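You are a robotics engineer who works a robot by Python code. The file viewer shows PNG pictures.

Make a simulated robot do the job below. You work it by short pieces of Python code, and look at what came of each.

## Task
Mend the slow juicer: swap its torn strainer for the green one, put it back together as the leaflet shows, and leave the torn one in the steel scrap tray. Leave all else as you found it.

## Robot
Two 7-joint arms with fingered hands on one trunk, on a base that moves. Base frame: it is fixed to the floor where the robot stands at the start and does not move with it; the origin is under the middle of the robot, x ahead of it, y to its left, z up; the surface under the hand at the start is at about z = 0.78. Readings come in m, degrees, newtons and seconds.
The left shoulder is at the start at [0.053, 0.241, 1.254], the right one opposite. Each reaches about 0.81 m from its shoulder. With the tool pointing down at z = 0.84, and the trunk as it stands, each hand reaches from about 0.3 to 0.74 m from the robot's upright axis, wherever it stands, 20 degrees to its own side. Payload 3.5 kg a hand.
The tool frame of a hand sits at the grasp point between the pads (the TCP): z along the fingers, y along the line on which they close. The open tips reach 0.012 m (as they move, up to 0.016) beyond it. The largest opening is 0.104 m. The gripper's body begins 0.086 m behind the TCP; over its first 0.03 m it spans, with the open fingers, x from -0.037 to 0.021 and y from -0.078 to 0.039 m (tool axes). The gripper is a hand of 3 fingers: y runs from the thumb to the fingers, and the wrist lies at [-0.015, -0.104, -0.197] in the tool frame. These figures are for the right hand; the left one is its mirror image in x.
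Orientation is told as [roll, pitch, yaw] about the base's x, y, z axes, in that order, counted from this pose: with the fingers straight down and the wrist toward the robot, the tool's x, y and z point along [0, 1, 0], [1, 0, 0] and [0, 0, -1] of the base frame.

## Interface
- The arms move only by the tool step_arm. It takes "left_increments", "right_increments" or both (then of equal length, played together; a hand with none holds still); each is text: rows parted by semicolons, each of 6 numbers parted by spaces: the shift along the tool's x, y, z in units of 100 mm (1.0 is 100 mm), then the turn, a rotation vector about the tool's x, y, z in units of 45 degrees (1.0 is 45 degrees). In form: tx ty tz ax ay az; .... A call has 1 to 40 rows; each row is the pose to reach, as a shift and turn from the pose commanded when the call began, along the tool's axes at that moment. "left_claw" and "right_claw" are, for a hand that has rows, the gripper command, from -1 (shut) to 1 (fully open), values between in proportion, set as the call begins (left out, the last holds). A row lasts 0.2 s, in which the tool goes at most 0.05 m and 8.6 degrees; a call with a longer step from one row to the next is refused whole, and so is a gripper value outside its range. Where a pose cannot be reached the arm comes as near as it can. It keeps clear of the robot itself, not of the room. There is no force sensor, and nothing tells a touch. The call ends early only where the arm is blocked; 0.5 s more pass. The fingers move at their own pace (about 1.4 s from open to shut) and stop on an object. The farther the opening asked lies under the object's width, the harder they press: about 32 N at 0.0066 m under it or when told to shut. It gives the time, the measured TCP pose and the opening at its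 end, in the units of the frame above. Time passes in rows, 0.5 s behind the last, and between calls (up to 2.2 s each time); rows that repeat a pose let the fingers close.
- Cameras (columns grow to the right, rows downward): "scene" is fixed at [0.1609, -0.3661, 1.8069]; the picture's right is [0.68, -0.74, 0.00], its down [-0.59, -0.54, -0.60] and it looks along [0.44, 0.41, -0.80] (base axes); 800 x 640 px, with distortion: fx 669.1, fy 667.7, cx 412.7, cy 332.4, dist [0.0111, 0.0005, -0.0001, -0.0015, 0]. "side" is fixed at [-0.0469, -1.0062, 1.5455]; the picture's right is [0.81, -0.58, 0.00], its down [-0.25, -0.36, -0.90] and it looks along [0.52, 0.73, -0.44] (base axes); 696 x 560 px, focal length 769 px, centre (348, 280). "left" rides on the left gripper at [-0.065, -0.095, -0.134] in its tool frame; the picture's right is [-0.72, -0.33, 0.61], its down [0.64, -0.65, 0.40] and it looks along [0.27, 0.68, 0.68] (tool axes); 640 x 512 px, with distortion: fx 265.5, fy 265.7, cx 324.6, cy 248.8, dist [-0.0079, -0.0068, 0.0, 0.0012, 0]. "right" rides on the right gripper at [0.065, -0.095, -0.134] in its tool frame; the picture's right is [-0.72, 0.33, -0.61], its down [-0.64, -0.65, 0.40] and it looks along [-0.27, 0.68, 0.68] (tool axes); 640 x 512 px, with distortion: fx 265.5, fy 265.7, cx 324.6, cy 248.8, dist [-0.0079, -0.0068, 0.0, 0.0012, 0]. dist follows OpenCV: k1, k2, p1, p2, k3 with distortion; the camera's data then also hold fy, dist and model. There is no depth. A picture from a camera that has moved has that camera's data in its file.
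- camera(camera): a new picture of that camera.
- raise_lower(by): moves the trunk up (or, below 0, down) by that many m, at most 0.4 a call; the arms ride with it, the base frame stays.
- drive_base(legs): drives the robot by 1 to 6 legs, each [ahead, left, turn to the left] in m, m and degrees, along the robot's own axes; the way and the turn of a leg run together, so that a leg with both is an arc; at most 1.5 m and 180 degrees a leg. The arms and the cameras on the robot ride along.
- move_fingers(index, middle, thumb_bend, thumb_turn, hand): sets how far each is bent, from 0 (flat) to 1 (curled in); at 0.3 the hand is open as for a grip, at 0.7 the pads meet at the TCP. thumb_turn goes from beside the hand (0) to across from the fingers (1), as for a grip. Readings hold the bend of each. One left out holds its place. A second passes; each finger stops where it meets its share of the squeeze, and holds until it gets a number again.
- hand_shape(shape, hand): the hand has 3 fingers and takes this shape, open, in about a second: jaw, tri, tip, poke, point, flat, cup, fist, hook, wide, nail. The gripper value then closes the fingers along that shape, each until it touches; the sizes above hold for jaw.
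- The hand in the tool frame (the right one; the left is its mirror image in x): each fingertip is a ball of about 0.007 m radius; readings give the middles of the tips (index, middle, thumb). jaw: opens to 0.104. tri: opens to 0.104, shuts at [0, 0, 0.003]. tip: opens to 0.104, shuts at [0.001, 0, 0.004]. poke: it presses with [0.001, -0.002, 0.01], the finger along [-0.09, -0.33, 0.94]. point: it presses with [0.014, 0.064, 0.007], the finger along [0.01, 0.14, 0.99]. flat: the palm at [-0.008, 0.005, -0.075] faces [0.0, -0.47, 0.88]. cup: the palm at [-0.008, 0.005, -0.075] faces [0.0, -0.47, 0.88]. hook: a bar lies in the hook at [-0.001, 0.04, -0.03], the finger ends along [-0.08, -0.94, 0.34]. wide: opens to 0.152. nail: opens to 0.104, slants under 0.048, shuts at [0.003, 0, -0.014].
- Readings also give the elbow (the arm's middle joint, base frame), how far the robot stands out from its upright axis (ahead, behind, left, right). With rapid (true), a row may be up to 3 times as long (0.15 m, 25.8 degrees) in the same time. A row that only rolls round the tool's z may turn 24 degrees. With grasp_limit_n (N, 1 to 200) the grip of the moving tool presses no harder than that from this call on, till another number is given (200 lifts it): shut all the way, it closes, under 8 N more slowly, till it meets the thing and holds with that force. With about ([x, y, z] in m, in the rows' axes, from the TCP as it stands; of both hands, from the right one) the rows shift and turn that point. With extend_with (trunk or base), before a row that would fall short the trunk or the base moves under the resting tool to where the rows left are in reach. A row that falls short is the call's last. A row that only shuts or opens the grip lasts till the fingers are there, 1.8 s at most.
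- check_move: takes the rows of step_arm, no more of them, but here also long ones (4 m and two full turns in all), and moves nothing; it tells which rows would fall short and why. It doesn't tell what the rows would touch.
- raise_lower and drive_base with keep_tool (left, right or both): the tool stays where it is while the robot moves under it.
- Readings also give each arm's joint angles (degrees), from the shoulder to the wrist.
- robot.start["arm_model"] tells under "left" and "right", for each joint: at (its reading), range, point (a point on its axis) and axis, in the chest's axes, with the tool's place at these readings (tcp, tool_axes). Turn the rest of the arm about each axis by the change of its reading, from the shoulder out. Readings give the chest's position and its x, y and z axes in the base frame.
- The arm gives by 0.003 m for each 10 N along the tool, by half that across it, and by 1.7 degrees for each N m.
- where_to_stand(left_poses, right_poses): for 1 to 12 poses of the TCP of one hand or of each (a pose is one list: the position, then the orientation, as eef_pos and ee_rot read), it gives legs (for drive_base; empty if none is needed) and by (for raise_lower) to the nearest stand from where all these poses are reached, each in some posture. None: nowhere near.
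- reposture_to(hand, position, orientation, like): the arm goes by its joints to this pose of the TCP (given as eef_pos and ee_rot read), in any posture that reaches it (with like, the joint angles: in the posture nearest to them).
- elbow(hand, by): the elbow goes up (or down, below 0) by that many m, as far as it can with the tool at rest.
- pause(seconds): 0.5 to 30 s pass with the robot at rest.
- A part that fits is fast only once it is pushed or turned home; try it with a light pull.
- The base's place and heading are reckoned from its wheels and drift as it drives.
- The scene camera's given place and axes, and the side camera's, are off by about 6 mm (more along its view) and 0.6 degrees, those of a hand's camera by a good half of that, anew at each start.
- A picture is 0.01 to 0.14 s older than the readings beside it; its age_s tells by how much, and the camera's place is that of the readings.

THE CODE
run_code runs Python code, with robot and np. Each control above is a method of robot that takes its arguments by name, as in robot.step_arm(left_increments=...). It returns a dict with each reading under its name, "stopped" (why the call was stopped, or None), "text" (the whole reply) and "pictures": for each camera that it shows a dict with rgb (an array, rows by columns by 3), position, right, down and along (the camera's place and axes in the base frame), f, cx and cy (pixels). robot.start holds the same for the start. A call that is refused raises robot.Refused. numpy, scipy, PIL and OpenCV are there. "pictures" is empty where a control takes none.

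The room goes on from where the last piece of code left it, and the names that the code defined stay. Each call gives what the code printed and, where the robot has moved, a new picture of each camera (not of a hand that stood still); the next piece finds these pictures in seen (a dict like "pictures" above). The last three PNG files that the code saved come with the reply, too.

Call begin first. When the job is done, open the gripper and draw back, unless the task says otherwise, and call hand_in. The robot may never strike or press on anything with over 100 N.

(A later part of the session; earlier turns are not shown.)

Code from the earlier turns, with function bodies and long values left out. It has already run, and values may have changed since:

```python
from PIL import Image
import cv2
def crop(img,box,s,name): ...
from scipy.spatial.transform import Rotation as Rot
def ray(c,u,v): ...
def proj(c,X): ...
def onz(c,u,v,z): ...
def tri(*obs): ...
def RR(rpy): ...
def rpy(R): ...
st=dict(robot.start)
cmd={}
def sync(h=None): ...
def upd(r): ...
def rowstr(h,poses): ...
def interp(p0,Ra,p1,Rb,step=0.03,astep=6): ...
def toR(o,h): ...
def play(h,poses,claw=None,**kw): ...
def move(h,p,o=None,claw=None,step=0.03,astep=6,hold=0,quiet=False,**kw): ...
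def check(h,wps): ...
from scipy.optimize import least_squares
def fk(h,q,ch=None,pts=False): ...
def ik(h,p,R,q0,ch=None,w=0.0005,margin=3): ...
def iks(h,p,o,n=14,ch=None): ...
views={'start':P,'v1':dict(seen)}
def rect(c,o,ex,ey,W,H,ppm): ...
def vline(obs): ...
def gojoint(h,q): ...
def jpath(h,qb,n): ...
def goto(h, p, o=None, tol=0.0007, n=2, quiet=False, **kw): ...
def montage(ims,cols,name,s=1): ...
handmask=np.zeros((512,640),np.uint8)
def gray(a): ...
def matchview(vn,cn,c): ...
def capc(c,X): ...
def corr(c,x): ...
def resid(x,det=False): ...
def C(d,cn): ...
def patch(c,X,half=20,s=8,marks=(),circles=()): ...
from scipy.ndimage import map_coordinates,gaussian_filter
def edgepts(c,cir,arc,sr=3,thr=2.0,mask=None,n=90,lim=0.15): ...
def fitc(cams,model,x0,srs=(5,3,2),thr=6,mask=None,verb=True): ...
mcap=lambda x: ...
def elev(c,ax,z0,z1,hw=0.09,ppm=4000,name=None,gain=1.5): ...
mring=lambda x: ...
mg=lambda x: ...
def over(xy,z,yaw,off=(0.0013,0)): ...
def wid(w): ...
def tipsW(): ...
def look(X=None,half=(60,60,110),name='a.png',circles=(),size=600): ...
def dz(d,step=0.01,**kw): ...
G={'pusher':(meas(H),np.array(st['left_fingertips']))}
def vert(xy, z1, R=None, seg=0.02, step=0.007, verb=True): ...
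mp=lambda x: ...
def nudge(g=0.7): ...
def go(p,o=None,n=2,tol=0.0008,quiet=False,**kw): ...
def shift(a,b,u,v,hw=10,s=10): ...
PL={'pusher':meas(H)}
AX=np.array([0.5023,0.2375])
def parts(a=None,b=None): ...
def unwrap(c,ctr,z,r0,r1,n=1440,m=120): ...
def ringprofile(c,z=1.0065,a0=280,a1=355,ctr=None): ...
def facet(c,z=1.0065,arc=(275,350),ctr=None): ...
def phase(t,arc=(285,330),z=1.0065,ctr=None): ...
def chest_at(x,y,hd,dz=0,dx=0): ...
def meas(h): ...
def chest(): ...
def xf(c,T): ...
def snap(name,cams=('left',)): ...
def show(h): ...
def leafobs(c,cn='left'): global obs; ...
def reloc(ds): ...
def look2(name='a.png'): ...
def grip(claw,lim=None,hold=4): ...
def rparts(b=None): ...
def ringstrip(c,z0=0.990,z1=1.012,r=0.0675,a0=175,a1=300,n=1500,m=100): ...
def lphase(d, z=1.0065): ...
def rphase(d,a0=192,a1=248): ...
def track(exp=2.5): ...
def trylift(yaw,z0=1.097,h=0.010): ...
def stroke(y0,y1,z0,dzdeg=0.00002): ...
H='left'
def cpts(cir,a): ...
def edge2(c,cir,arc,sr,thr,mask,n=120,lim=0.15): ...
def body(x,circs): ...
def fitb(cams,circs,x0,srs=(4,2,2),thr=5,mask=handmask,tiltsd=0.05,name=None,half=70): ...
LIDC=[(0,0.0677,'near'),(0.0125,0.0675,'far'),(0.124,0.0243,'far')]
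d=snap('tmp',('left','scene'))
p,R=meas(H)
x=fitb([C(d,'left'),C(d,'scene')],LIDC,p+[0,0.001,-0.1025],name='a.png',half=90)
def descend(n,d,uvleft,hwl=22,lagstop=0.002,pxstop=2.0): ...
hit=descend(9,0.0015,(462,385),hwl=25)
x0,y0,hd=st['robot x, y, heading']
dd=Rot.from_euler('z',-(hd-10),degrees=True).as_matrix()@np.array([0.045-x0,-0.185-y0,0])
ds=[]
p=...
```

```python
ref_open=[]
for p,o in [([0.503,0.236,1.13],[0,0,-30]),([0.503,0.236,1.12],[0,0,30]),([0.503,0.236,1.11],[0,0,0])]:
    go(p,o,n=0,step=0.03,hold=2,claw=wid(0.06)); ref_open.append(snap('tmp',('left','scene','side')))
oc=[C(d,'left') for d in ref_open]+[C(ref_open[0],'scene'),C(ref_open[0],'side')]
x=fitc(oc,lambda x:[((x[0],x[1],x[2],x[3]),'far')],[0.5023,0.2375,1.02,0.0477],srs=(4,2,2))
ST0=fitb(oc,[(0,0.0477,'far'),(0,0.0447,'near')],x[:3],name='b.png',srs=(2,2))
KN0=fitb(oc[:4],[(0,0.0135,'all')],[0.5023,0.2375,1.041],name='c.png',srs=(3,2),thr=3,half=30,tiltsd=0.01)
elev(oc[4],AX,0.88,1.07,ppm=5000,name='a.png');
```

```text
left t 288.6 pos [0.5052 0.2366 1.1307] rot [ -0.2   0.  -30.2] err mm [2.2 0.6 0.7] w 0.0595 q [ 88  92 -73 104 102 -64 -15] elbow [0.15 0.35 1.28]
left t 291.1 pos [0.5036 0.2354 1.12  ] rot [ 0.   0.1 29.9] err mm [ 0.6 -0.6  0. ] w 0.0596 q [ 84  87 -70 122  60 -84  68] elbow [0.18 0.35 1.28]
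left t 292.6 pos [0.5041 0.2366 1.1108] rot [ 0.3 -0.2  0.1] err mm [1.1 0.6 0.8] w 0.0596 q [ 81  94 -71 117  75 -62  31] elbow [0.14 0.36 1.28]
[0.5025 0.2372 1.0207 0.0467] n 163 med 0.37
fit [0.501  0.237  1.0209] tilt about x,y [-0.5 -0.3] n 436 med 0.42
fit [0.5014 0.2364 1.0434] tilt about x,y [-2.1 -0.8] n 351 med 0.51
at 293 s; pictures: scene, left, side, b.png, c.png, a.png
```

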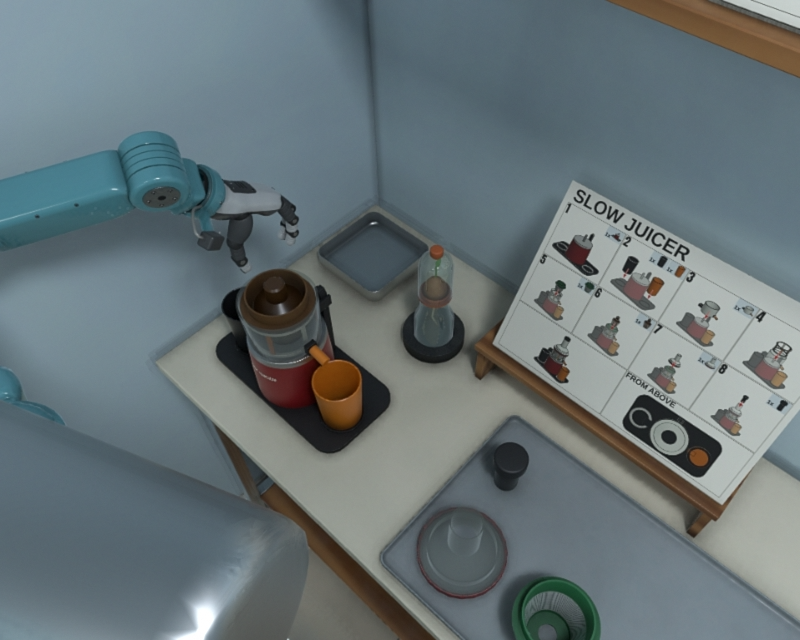

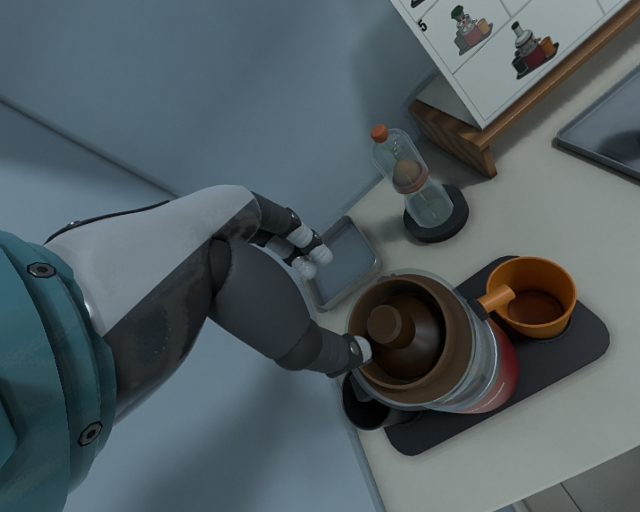

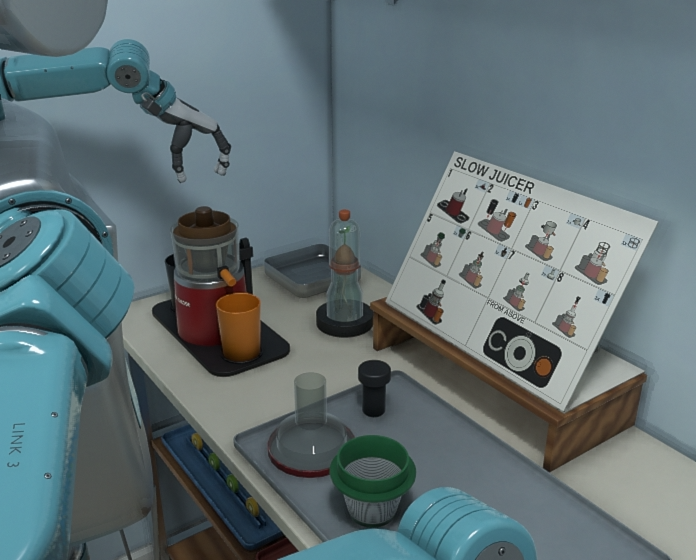

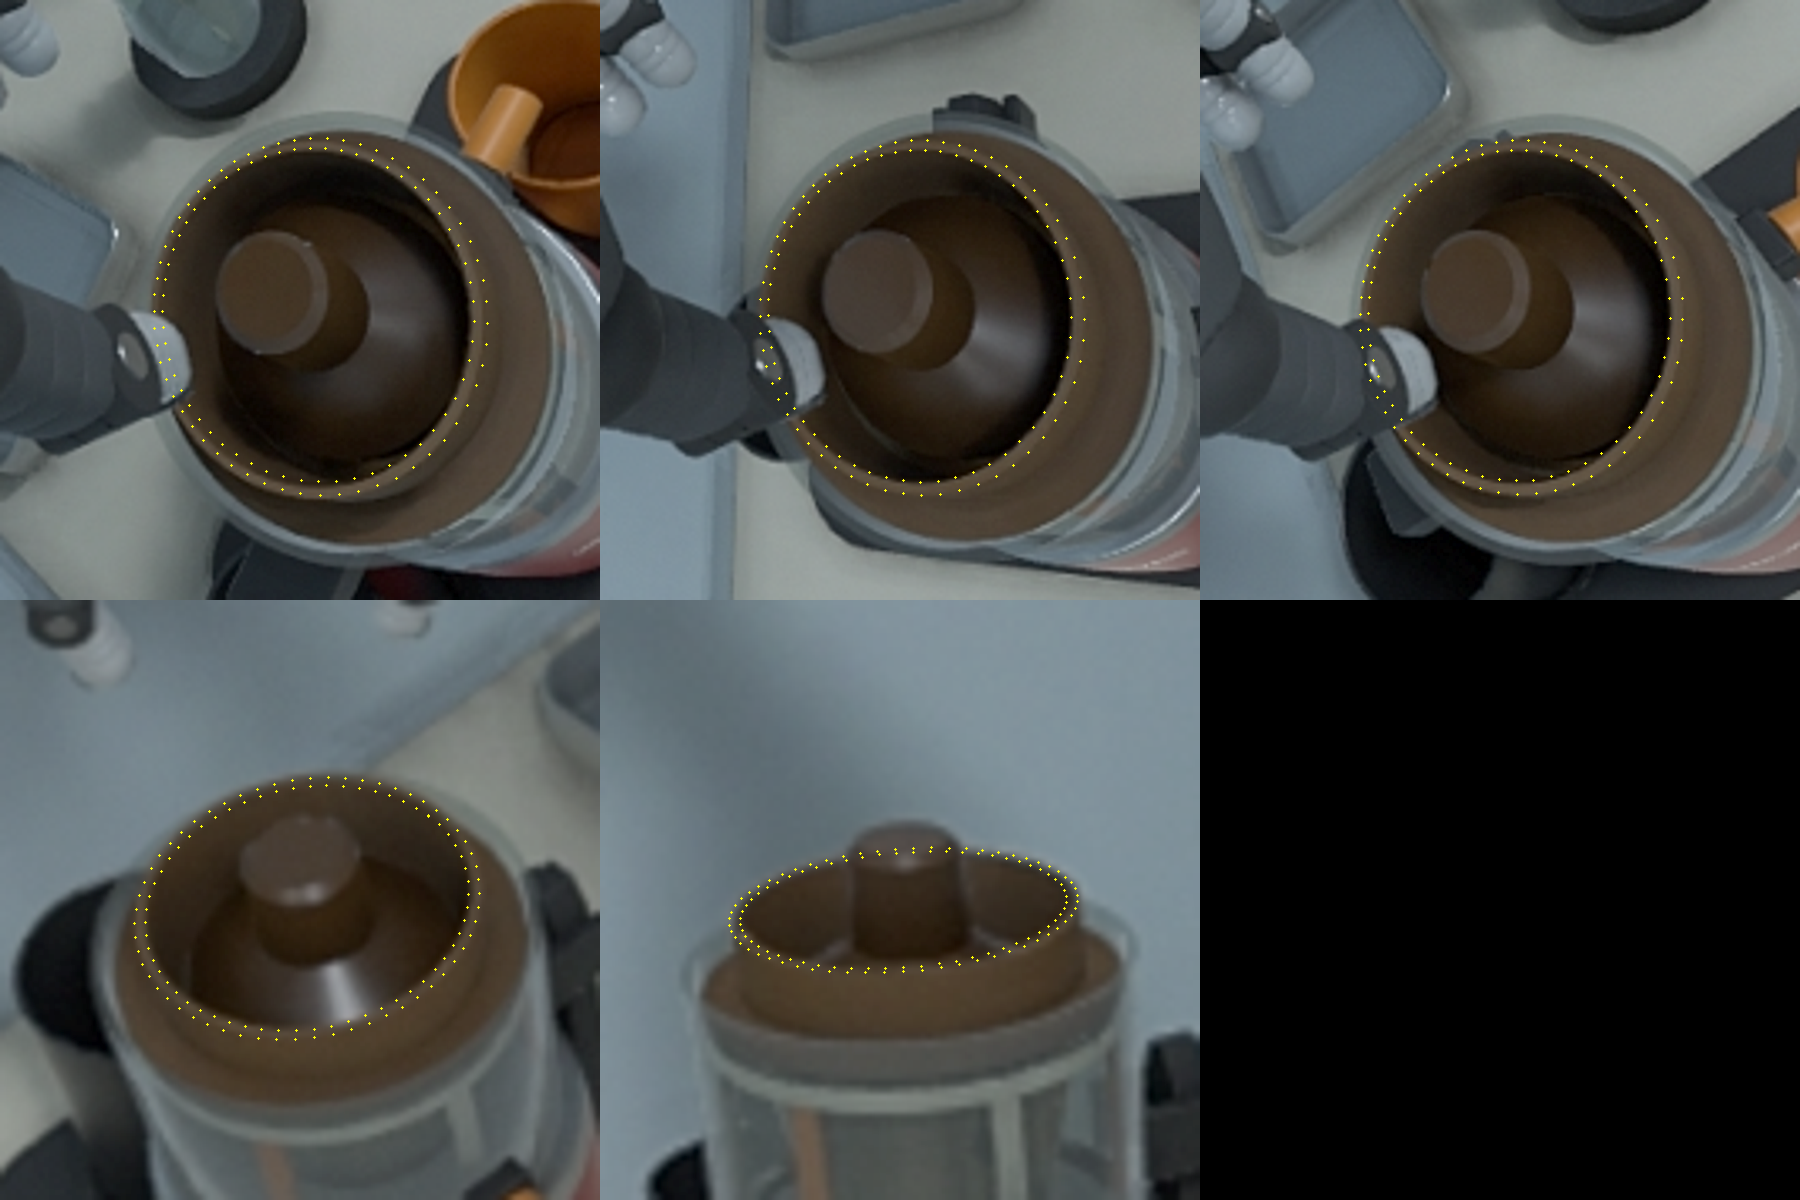

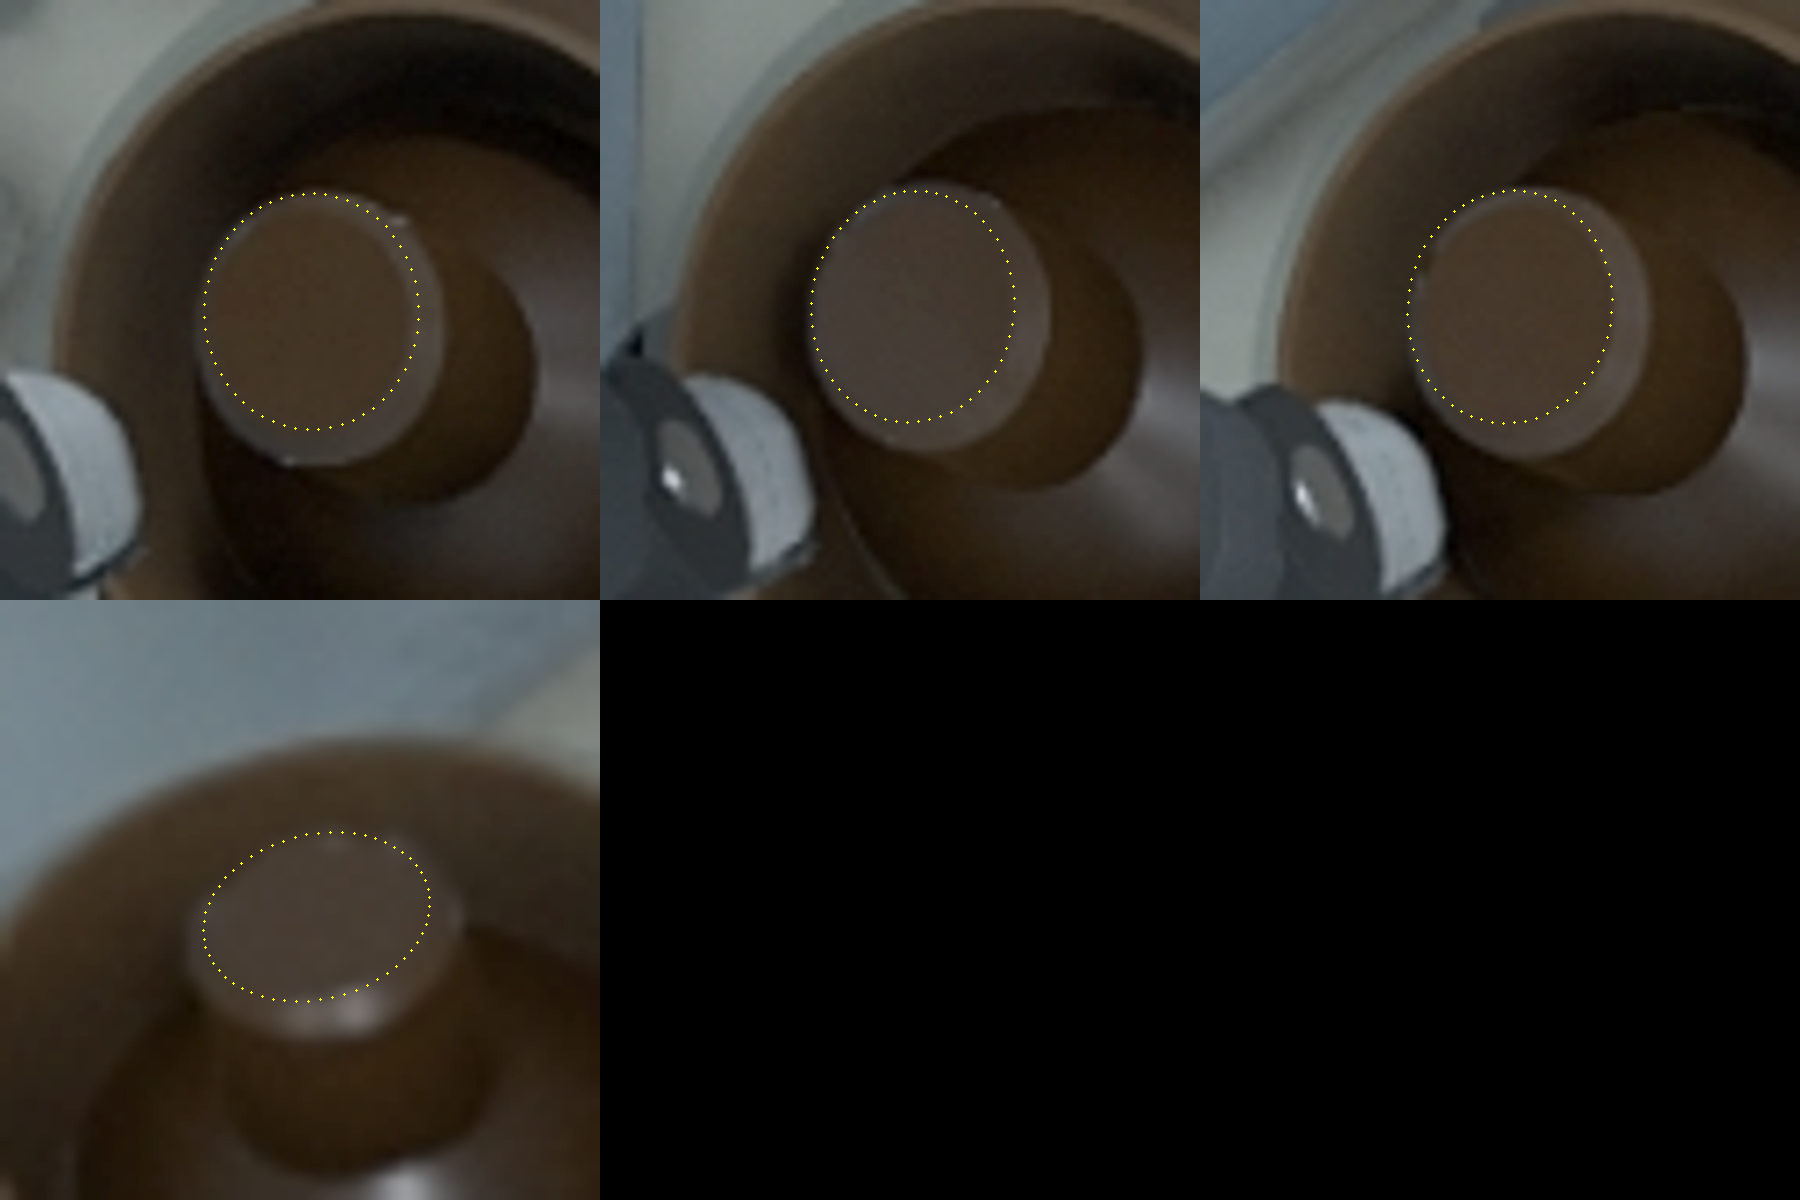

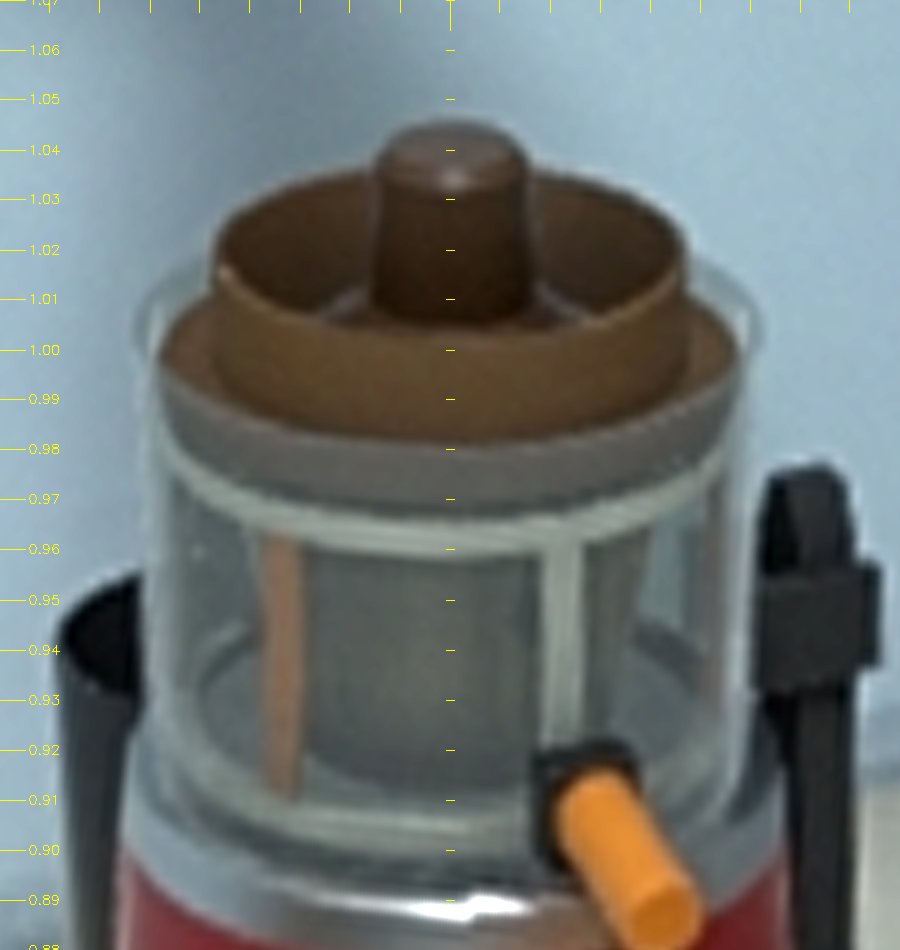

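```python
AX=np.array([0.5022,0.2372]); OA=(0.0015,-0.002)
go(*over(AX,1.07,0,OA),n=1,claw=wid(0.048),step=0.02,hold=2)
go(*over(AX,1.031,0,OA),n=3,step=0.01)
views['aug0']=snap('tmp',('left','scene','side'))
grip(-1,18); G['auger']=(meas(H),np.array(st['left_fingertips']))
def parts2(a,b=None):
    b=snap('tmp',('left','scene','side')) if b is None else b
    print('     ',' '.join('%s %.1f,%.1f'%(nm,*shift(a['side']['rgb'],b['side']['rgb'],u,v,hw,12)) for nm,(u,v,hw) in {'spout':(228,277,7),'collarL':(180,224,6),'wiper':(190,248,6),'bracket':(247,252,7),'base':(183,303,7)}.items())); return b
for i in range(3):
    move(H,cmd[H][0]+[0,0,0.004],step=0.002); parts2(views['aug0'])
look(meas(H)[0]-[0,0,0.04],half=(60,60,100));
```

```text
left t 294.5 pos [0.5036 0.2358 1.0711] rot [-0.1  0.2 -0.4] err mm [-0.6  0.1  1.1] w 0.0479 q [ 77  94 -74 117  71 -56  33] elbow [0.14 0.36 1.28]
left t 297.7 pos [0.5047 0.2362 1.0296] rot [ 0.3 -0.1 -0.3] err mm [ 0.5  0.5 -1.4] w 0.0479 q [ 72  94 -78 117  65 -49  37] elbow [0.15 0.35 1.27]
left w 0.0274 [[-0.006, 0.0202, 0.0035], [0.0114, 0.0194, 0.0042], [0.0001, -0.021, 0.0031]] [0.5047 0.2361 1.0293] [ 0.2 -0.1 -0.3]
left t 301.1 pos [0.5038 0.2367 1.0333] rot [ 0.2 -0.1 -0.3] err mm [-0.4  1.  -1.7] w 0.0263 q [ 73  94 -78 117  65 -49  37] elbow [0.14 0.36 1.28]
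      spout -0.0,0.1 collarL 0.2,-0.2 wiper 0.1,-0.0 bracket 0.1,-0.0 base 0.0,0.0
left t 302.0 pos [0.5044 0.236  1.0384] rot [ 0.2  0.  -0.3] err mm [ 0.2  0.3 -0.6] w 0.0262 q [ 73  94 -77 117  66 -50  36] elbow [0.14 0.35 1.27]
      spout -0.0,0.0 collarL 0.1,-0.3 wiper 0.1,-0.0 bracket 0.1,-0.0 base 0.0,0.0
left t 302.8 pos [0.5035 0.236  1.043 ] rot [ 0.2 -0.1 -0.3] err mm [-0.7  0.3  0. ] w 0.0262 q [ 73  94 -76 117  66 -51  36] elbow [0.15 0.35 1.27]
      spout -0.0,0.1 collarL -0.0,-0.2 wiper 0.1,0.0 bracket 0.1,-0.0 base 0.0,0.0
at 303 s; pictures: scene, left, side, a.png
```

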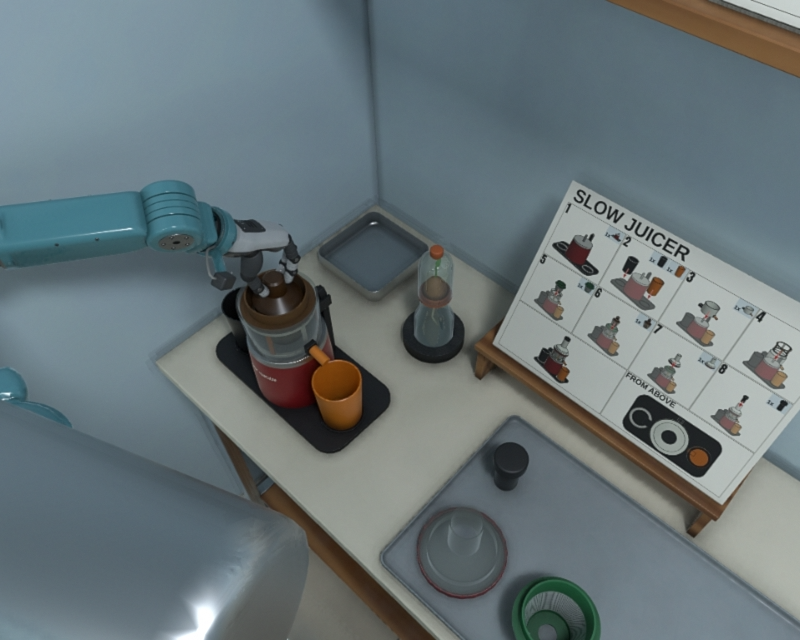

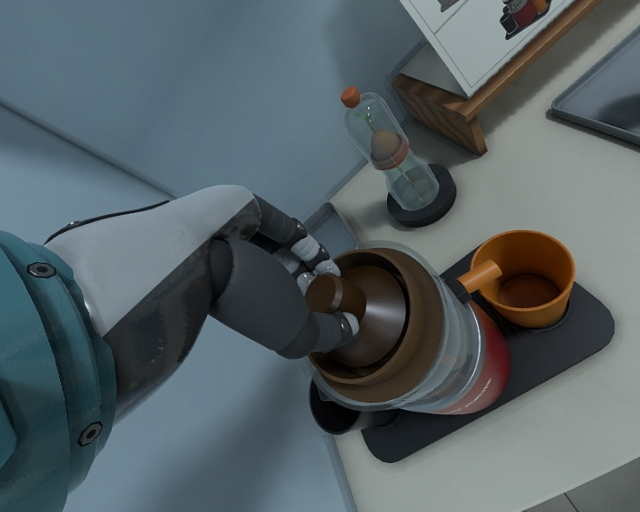

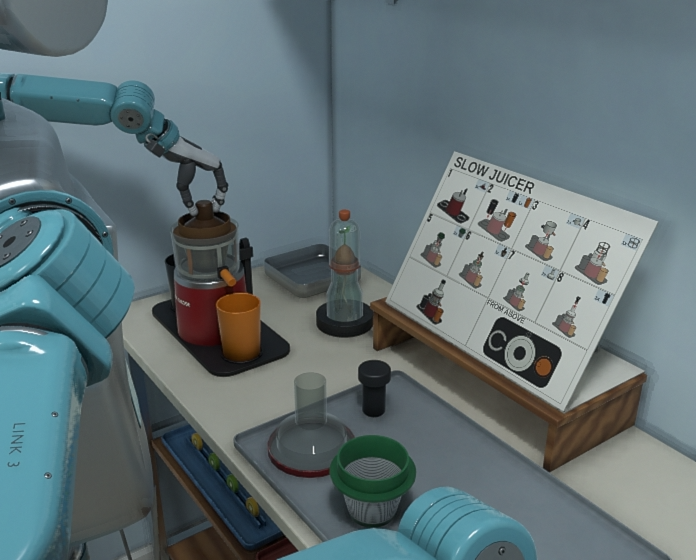

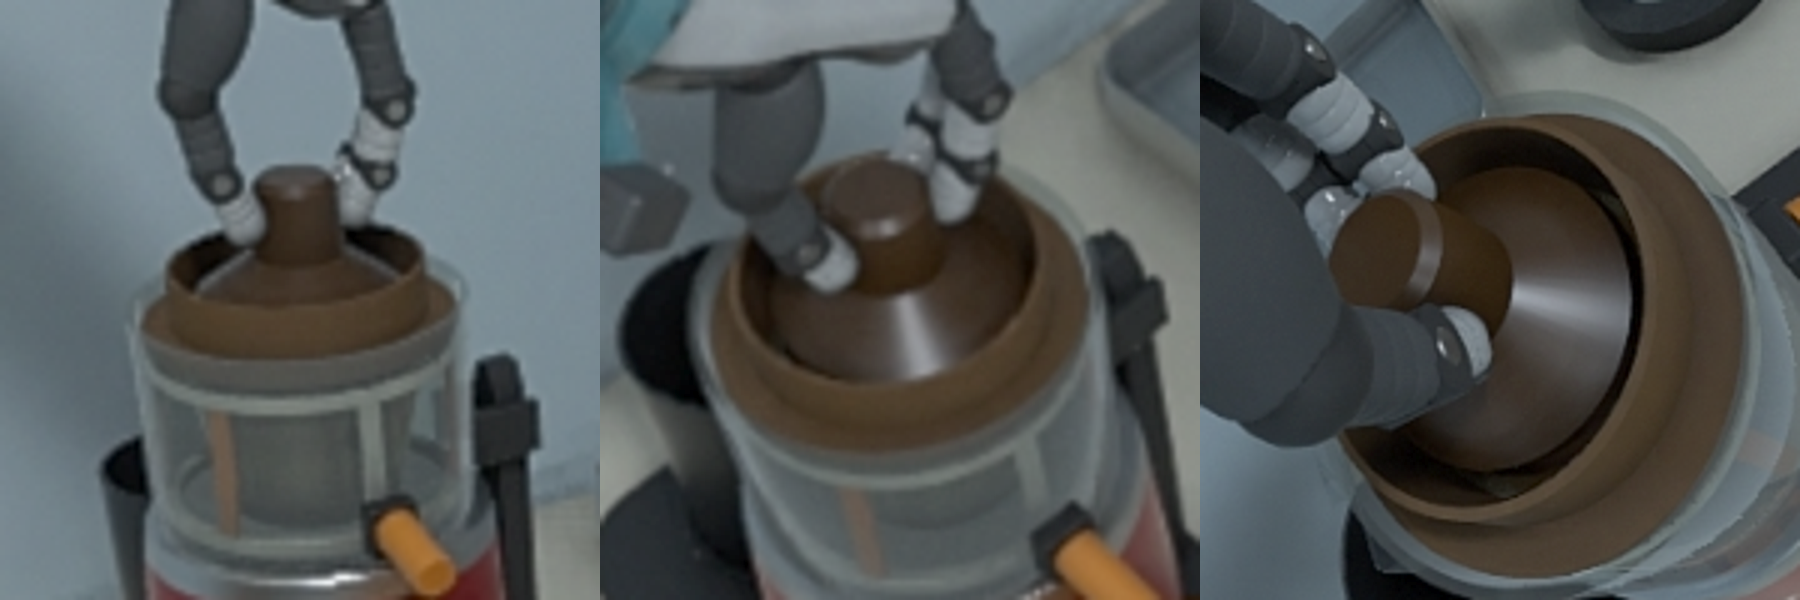

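```python
views['aug_inhand0']=views['tmp']
for z in [1.06,1.08,1.11,1.16]:
    go(*over(AX,z,0,OA),n=0,step=0.006); parts2(views['aug0'])
d=look(meas(H)[0]-[0,0,0.06],half=(60,60,100)); views['aug_held']=d
elev(C(d,'side'),AX,0.98,1.19,ppm=5000,name='b.png');
```

```text
left t 303.8 pos [0.5037 0.2354 1.0594] rot [ 0.2 -0.1 -0.3] err mm [-0.5 -0.3 -0.6] w 0.0266 q [ 75  94 -74 118  69 -53  35] elbow [0.14 0.35 1.28]
      spout -0.0,0.0 collarL 0.1,-0.3 wiper 0.0,-0.0 bracket 0.1,-0.0 base 0.0,-0.0
left t 304.9 pos [0.5031 0.2368 1.0782] rot [ 0.2 -0.1 -0.3] err mm [-1.1  1.1 -1.8] w 0.0266 q [ 76  95 -72 118  72 -57  33] elbow [0.14 0.36 1.28]
      spout -0.0,0.0 collarL 0.2,-0.1 wiper 0.0,-0.0 bracket 0.1,-0.0 base 0.0,-0.0
left t 306.3 pos [0.5033 0.2361 1.1095] rot [ 0.2  0.  -0.3] err mm [-0.9  0.4 -0.5] w 0.0266 q [ 78  94 -68 117  75 -62  31] elbow [0.14 0.36 1.28]
      spout -0.0,0.0 collarL 2.1,-2.3 wiper 0.0,-0.0 bracket 0.1,-0.0 base 0.0,-0.0
left t 308.6 pos [0.5028 0.236  1.1614] rot [ 0.2  0.  -0.3] err mm [-1.4  0.3  1.4] w 0.0266 q [ 82  92 -62 115  80 -72  28] elbow [0.15 0.35 1.28]
      spout -0.0,0.1 collarL 0.1,-0.1 wiper 0.1,0.0 bracket 0.1,0.0 base 0.0,0.0
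at 309 s; pictures: scene, left, side, a.png, b.png
```

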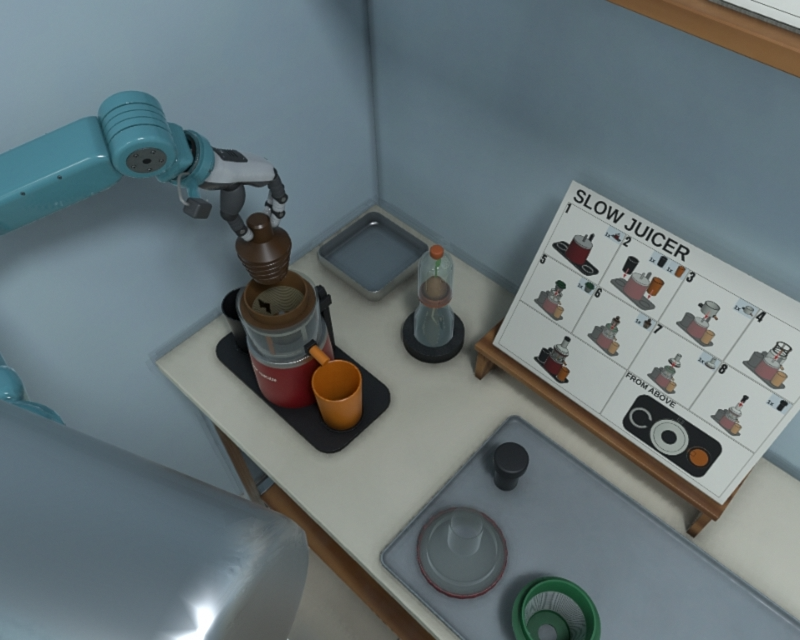

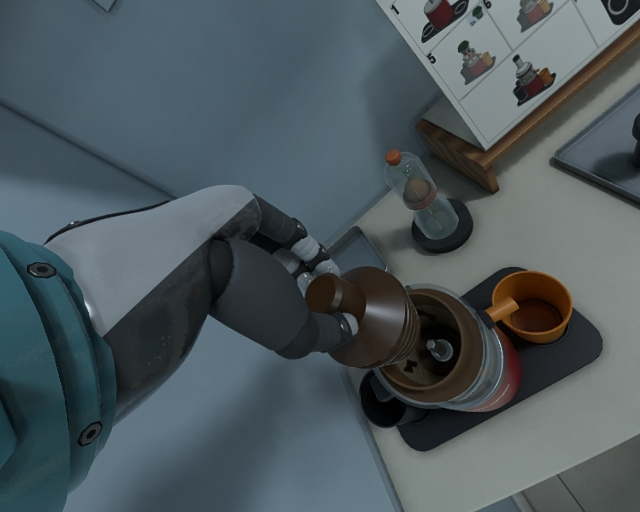

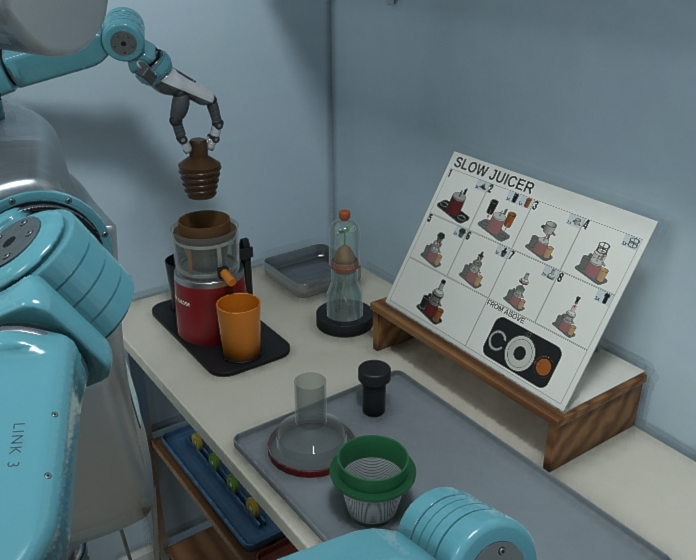

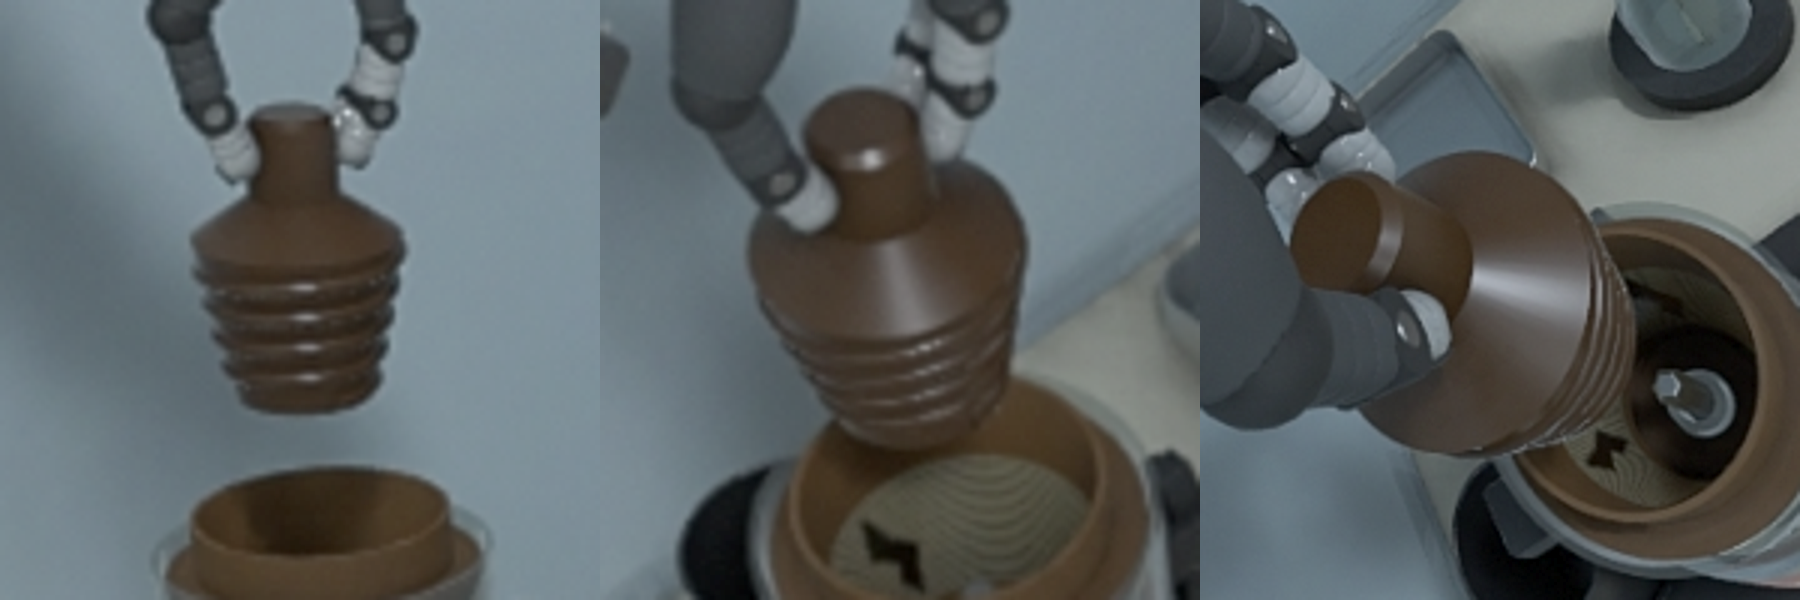

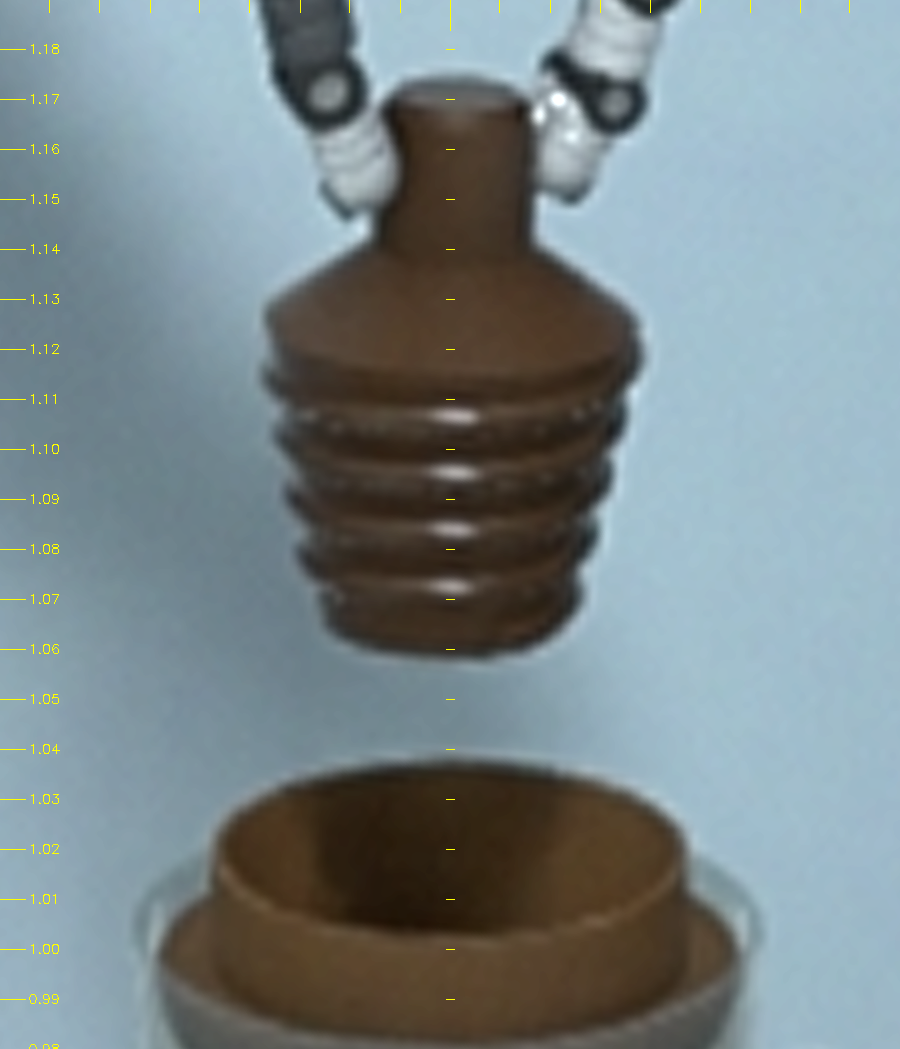

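```python
go([0.504,0.236,1.18],[0,0,0],n=0,step=0.02)
go([0.54,-0.02,1.17],[0,0,-15],n=0)
go([0.59,-0.28,1.06],[0,0,-30],n=0)
go([0.59,-0.29,0.92],[0,0,-30],n=1,step=0.02)
go([0.59,-0.29,0.889],[0,0,-30],n=1,step=0.008)
b=snap('tmp'); print('in-hand shift',shift(views['aug_held']['left']['rgb'],b['left']['rgb'],345,295,18))
hit=descend(9,0.0015,(345,295),hwl=18); print(hit)
look(meas(H)[0]-[0,0,0.045],half=(60,60,100));
```

```text
left t 309.5 pos [0.5026 0.236  1.1806] rot [ 0.2  0.  -0.3] err mm [-1.4 -0.   0.6] w 0.0268 q [ 84  91 -59 114  82 -76  28] elbow [0.16 0.35 1.29]
left t 311.8 pos [ 0.5382 -0.0226  1.1712] rot [  0.   -0.1 -15. ] err mm [-1.8 -2.6  1.2] w 0.0262 q [ 92  52 -67 119  69 -87  52] elbow [0.33 0.26 1.27]
left t 314.3 pos [ 0.5879 -0.2794  1.0598] rot [  0.   -0.1 -30.2] err mm [-2.1  0.6 -0.2] w 0.0257 q [ 86   9 -81  82  53 -71  49] elbow [0.41 0.05 1.23]
left t 316.9 pos [ 0.5895 -0.2896  0.9203] rot [ -0.1  -0.2 -30.2] err mm [-0.5  0.4  0.3] w 0.0256 q [ 72   5 -87  71  41 -57  50] elbow [0.39 0.03 1.16]
left t 318.7 pos [ 0.5909 -0.2901  0.8895] rot [  0.1   0.3 -29.9] err mm [ 0.9 -0.1  0.5] w 0.0256 q [ 69   3 -88  65  39 -54  50] elbow [0.38 0.02 1.14]
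in-hand shift [-0.0261  0.7745]
cmd down 1.5 [ 0.5902 -0.2895  0.8887] [  0.2   0.2 -29.9] lag 0.7 in-hand px [-0.  -0.2]
cmd down 3.0 [ 0.5911 -0.2904  0.8868] [  0.1   0.2 -29.9] lag 0.3 in-hand px [-0.1 -0.2]
cmd down 4.5 [ 0.591  -0.2897  0.8855] [  0.2   0.2 -29.9] lag 0.5 in-hand px [-0.  -0.2]
cmd down 6.0 [ 0.5899 -0.2903  0.8839] [  0.2   0.2 -29.9] lag 0.4 in-hand px [-0.  -0.2]
cmd down 7.5 [ 0.5906 -0.2884  0.8827] [  0.2   0.2 -29.9] lag 0.7 in-hand px [ 0.7 -0.5]
cmd down 9.0 [ 0.5909 -0.2907  0.8822] [  0.2   0.2 -29.9] lag 1.7 in-hand px [ 0.7 -0.5]
cmd down 10.5 [ 0.5918 -0.2899  0.8788] [  0.2   0.2 -29.9] lag -0.2 in-hand px [ 0.6 -0.5]
cmd down 12.0 [ 0.5892 -0.2899  0.8779] [  0.    0.2 -29.9] lag 0.4 in-hand px [ 0.7 -0.4]
cmd down 13.5 [ 0.5897 -0.2898  0.8776] [  0.    0.2 -29.9] lag 1.6 in-hand px [ 0.2 -0.2]
False
at 323 s; pictures: scene, left, side, a.png
```

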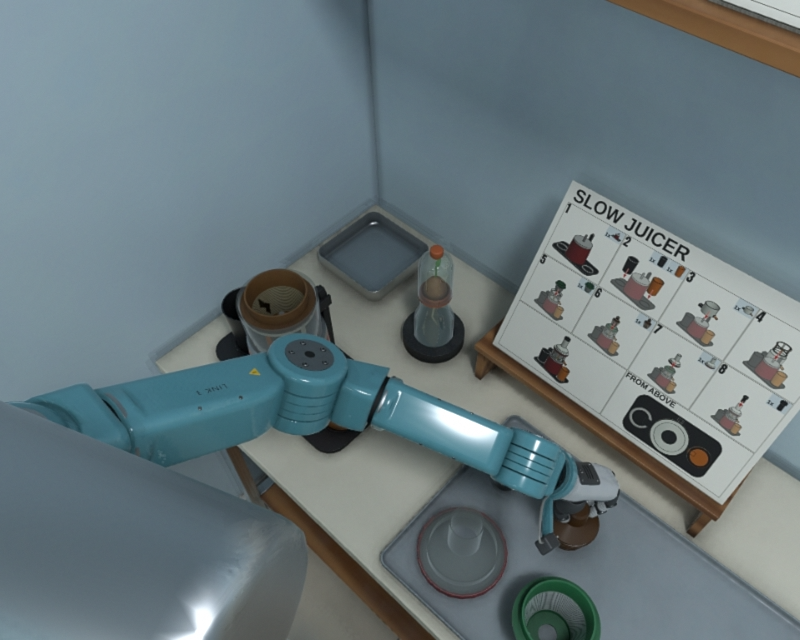

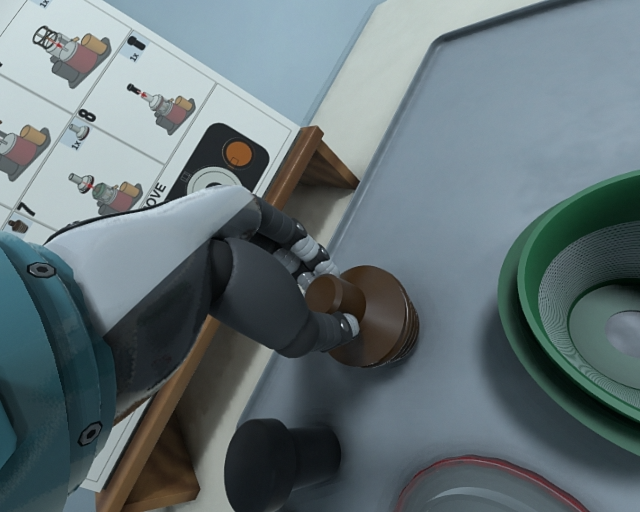

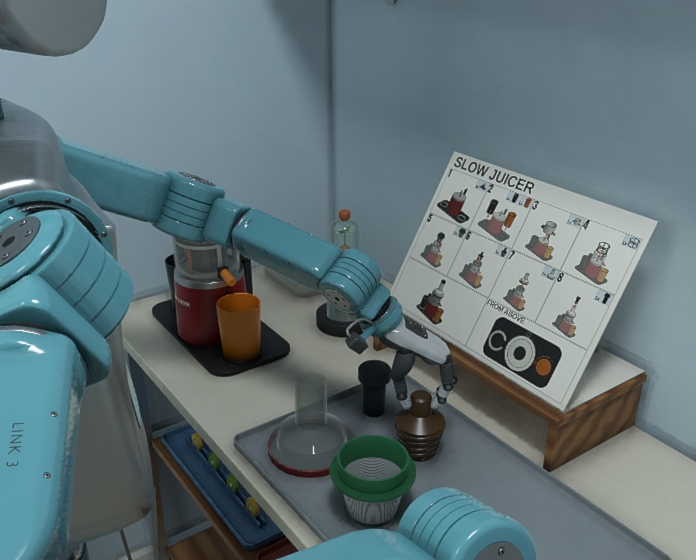

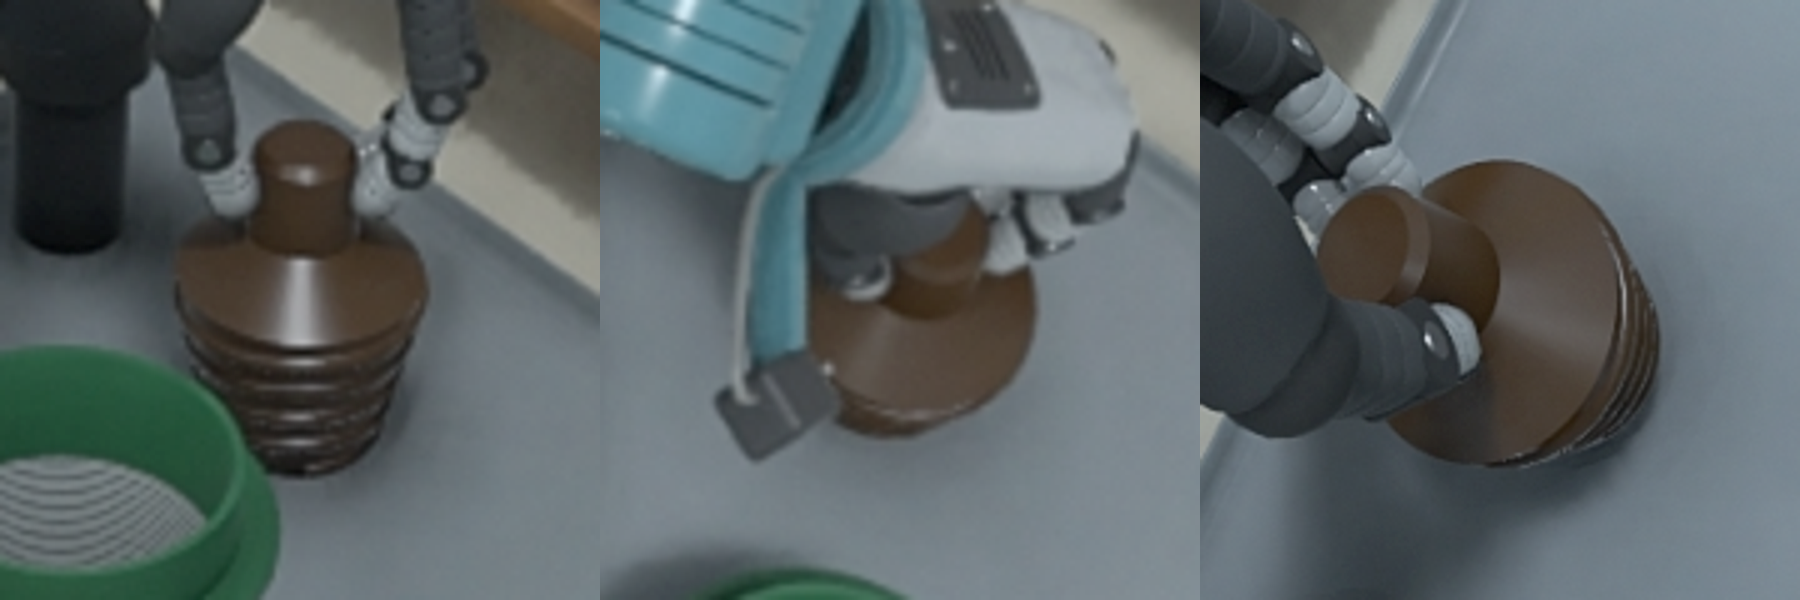

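```python
def descend2(n,d,Xside,uvleft,hws=12,hwl=18):
    a=snap('tmp',('left','side')); c=C(a,'side'); u,v=proj(c,Xside)[0]; k=(proj(c,np.array(Xside)-[0,0,0.001])[0]-[u,v])[1]
    e0=meas(H)[0][2]-cmd[H][0][2]; z0=cmd[H][0][2]; prev=0; stall=0
    for i in range(n):
        r=move(H,cmd[H][0]-[0,0,d],quiet=True,step=0.003); b=snap('tmp',('left','side'))
        s1=shift(a['side']['rgb'],b['side']['rgb'],u,v,hws,16)/k; s2=shift(a['left']['rgb'],b['left']['rgb'],*uvleft,hwl)
        p,R=meas(H); lag=p[2]-cmd[H][0][2]-e0
        print('cmd down %.1f'%((z0-cmd[H][0][2])*1000),p,np.round(rpy(R),1),'lag %.1f'%(lag*1000),'side mm',np.round(s1,1),'in-hand px',np.round(s2,1))
        stall=stall+1 if s1[1]-prev<0.3*d*1000 else 0; prev=s1[1]
        if r['stopped'] or stall>=2 or lag>0.003 or np.linalg.norm(s2)>2.5: return True
    return False
print(descend2(4,0.0012,meas(H)[0]-[0,0,0.035],(345,295)))
```

```text
cmd down 1.2 [ 0.5899 -0.289   0.8782] [  0.    0.2 -29.9] lag 1.8 side mm [-0.   0.1] in-hand px [-0.1 -0. ]
cmd down 2.4 [ 0.5904 -0.289   0.8779] [  0.    0.1 -29.9] lag 2.7 side mm [0.2 0.1] in-hand px [-0.2  0.2]
True
at 324 s; pictures: scene, side
```

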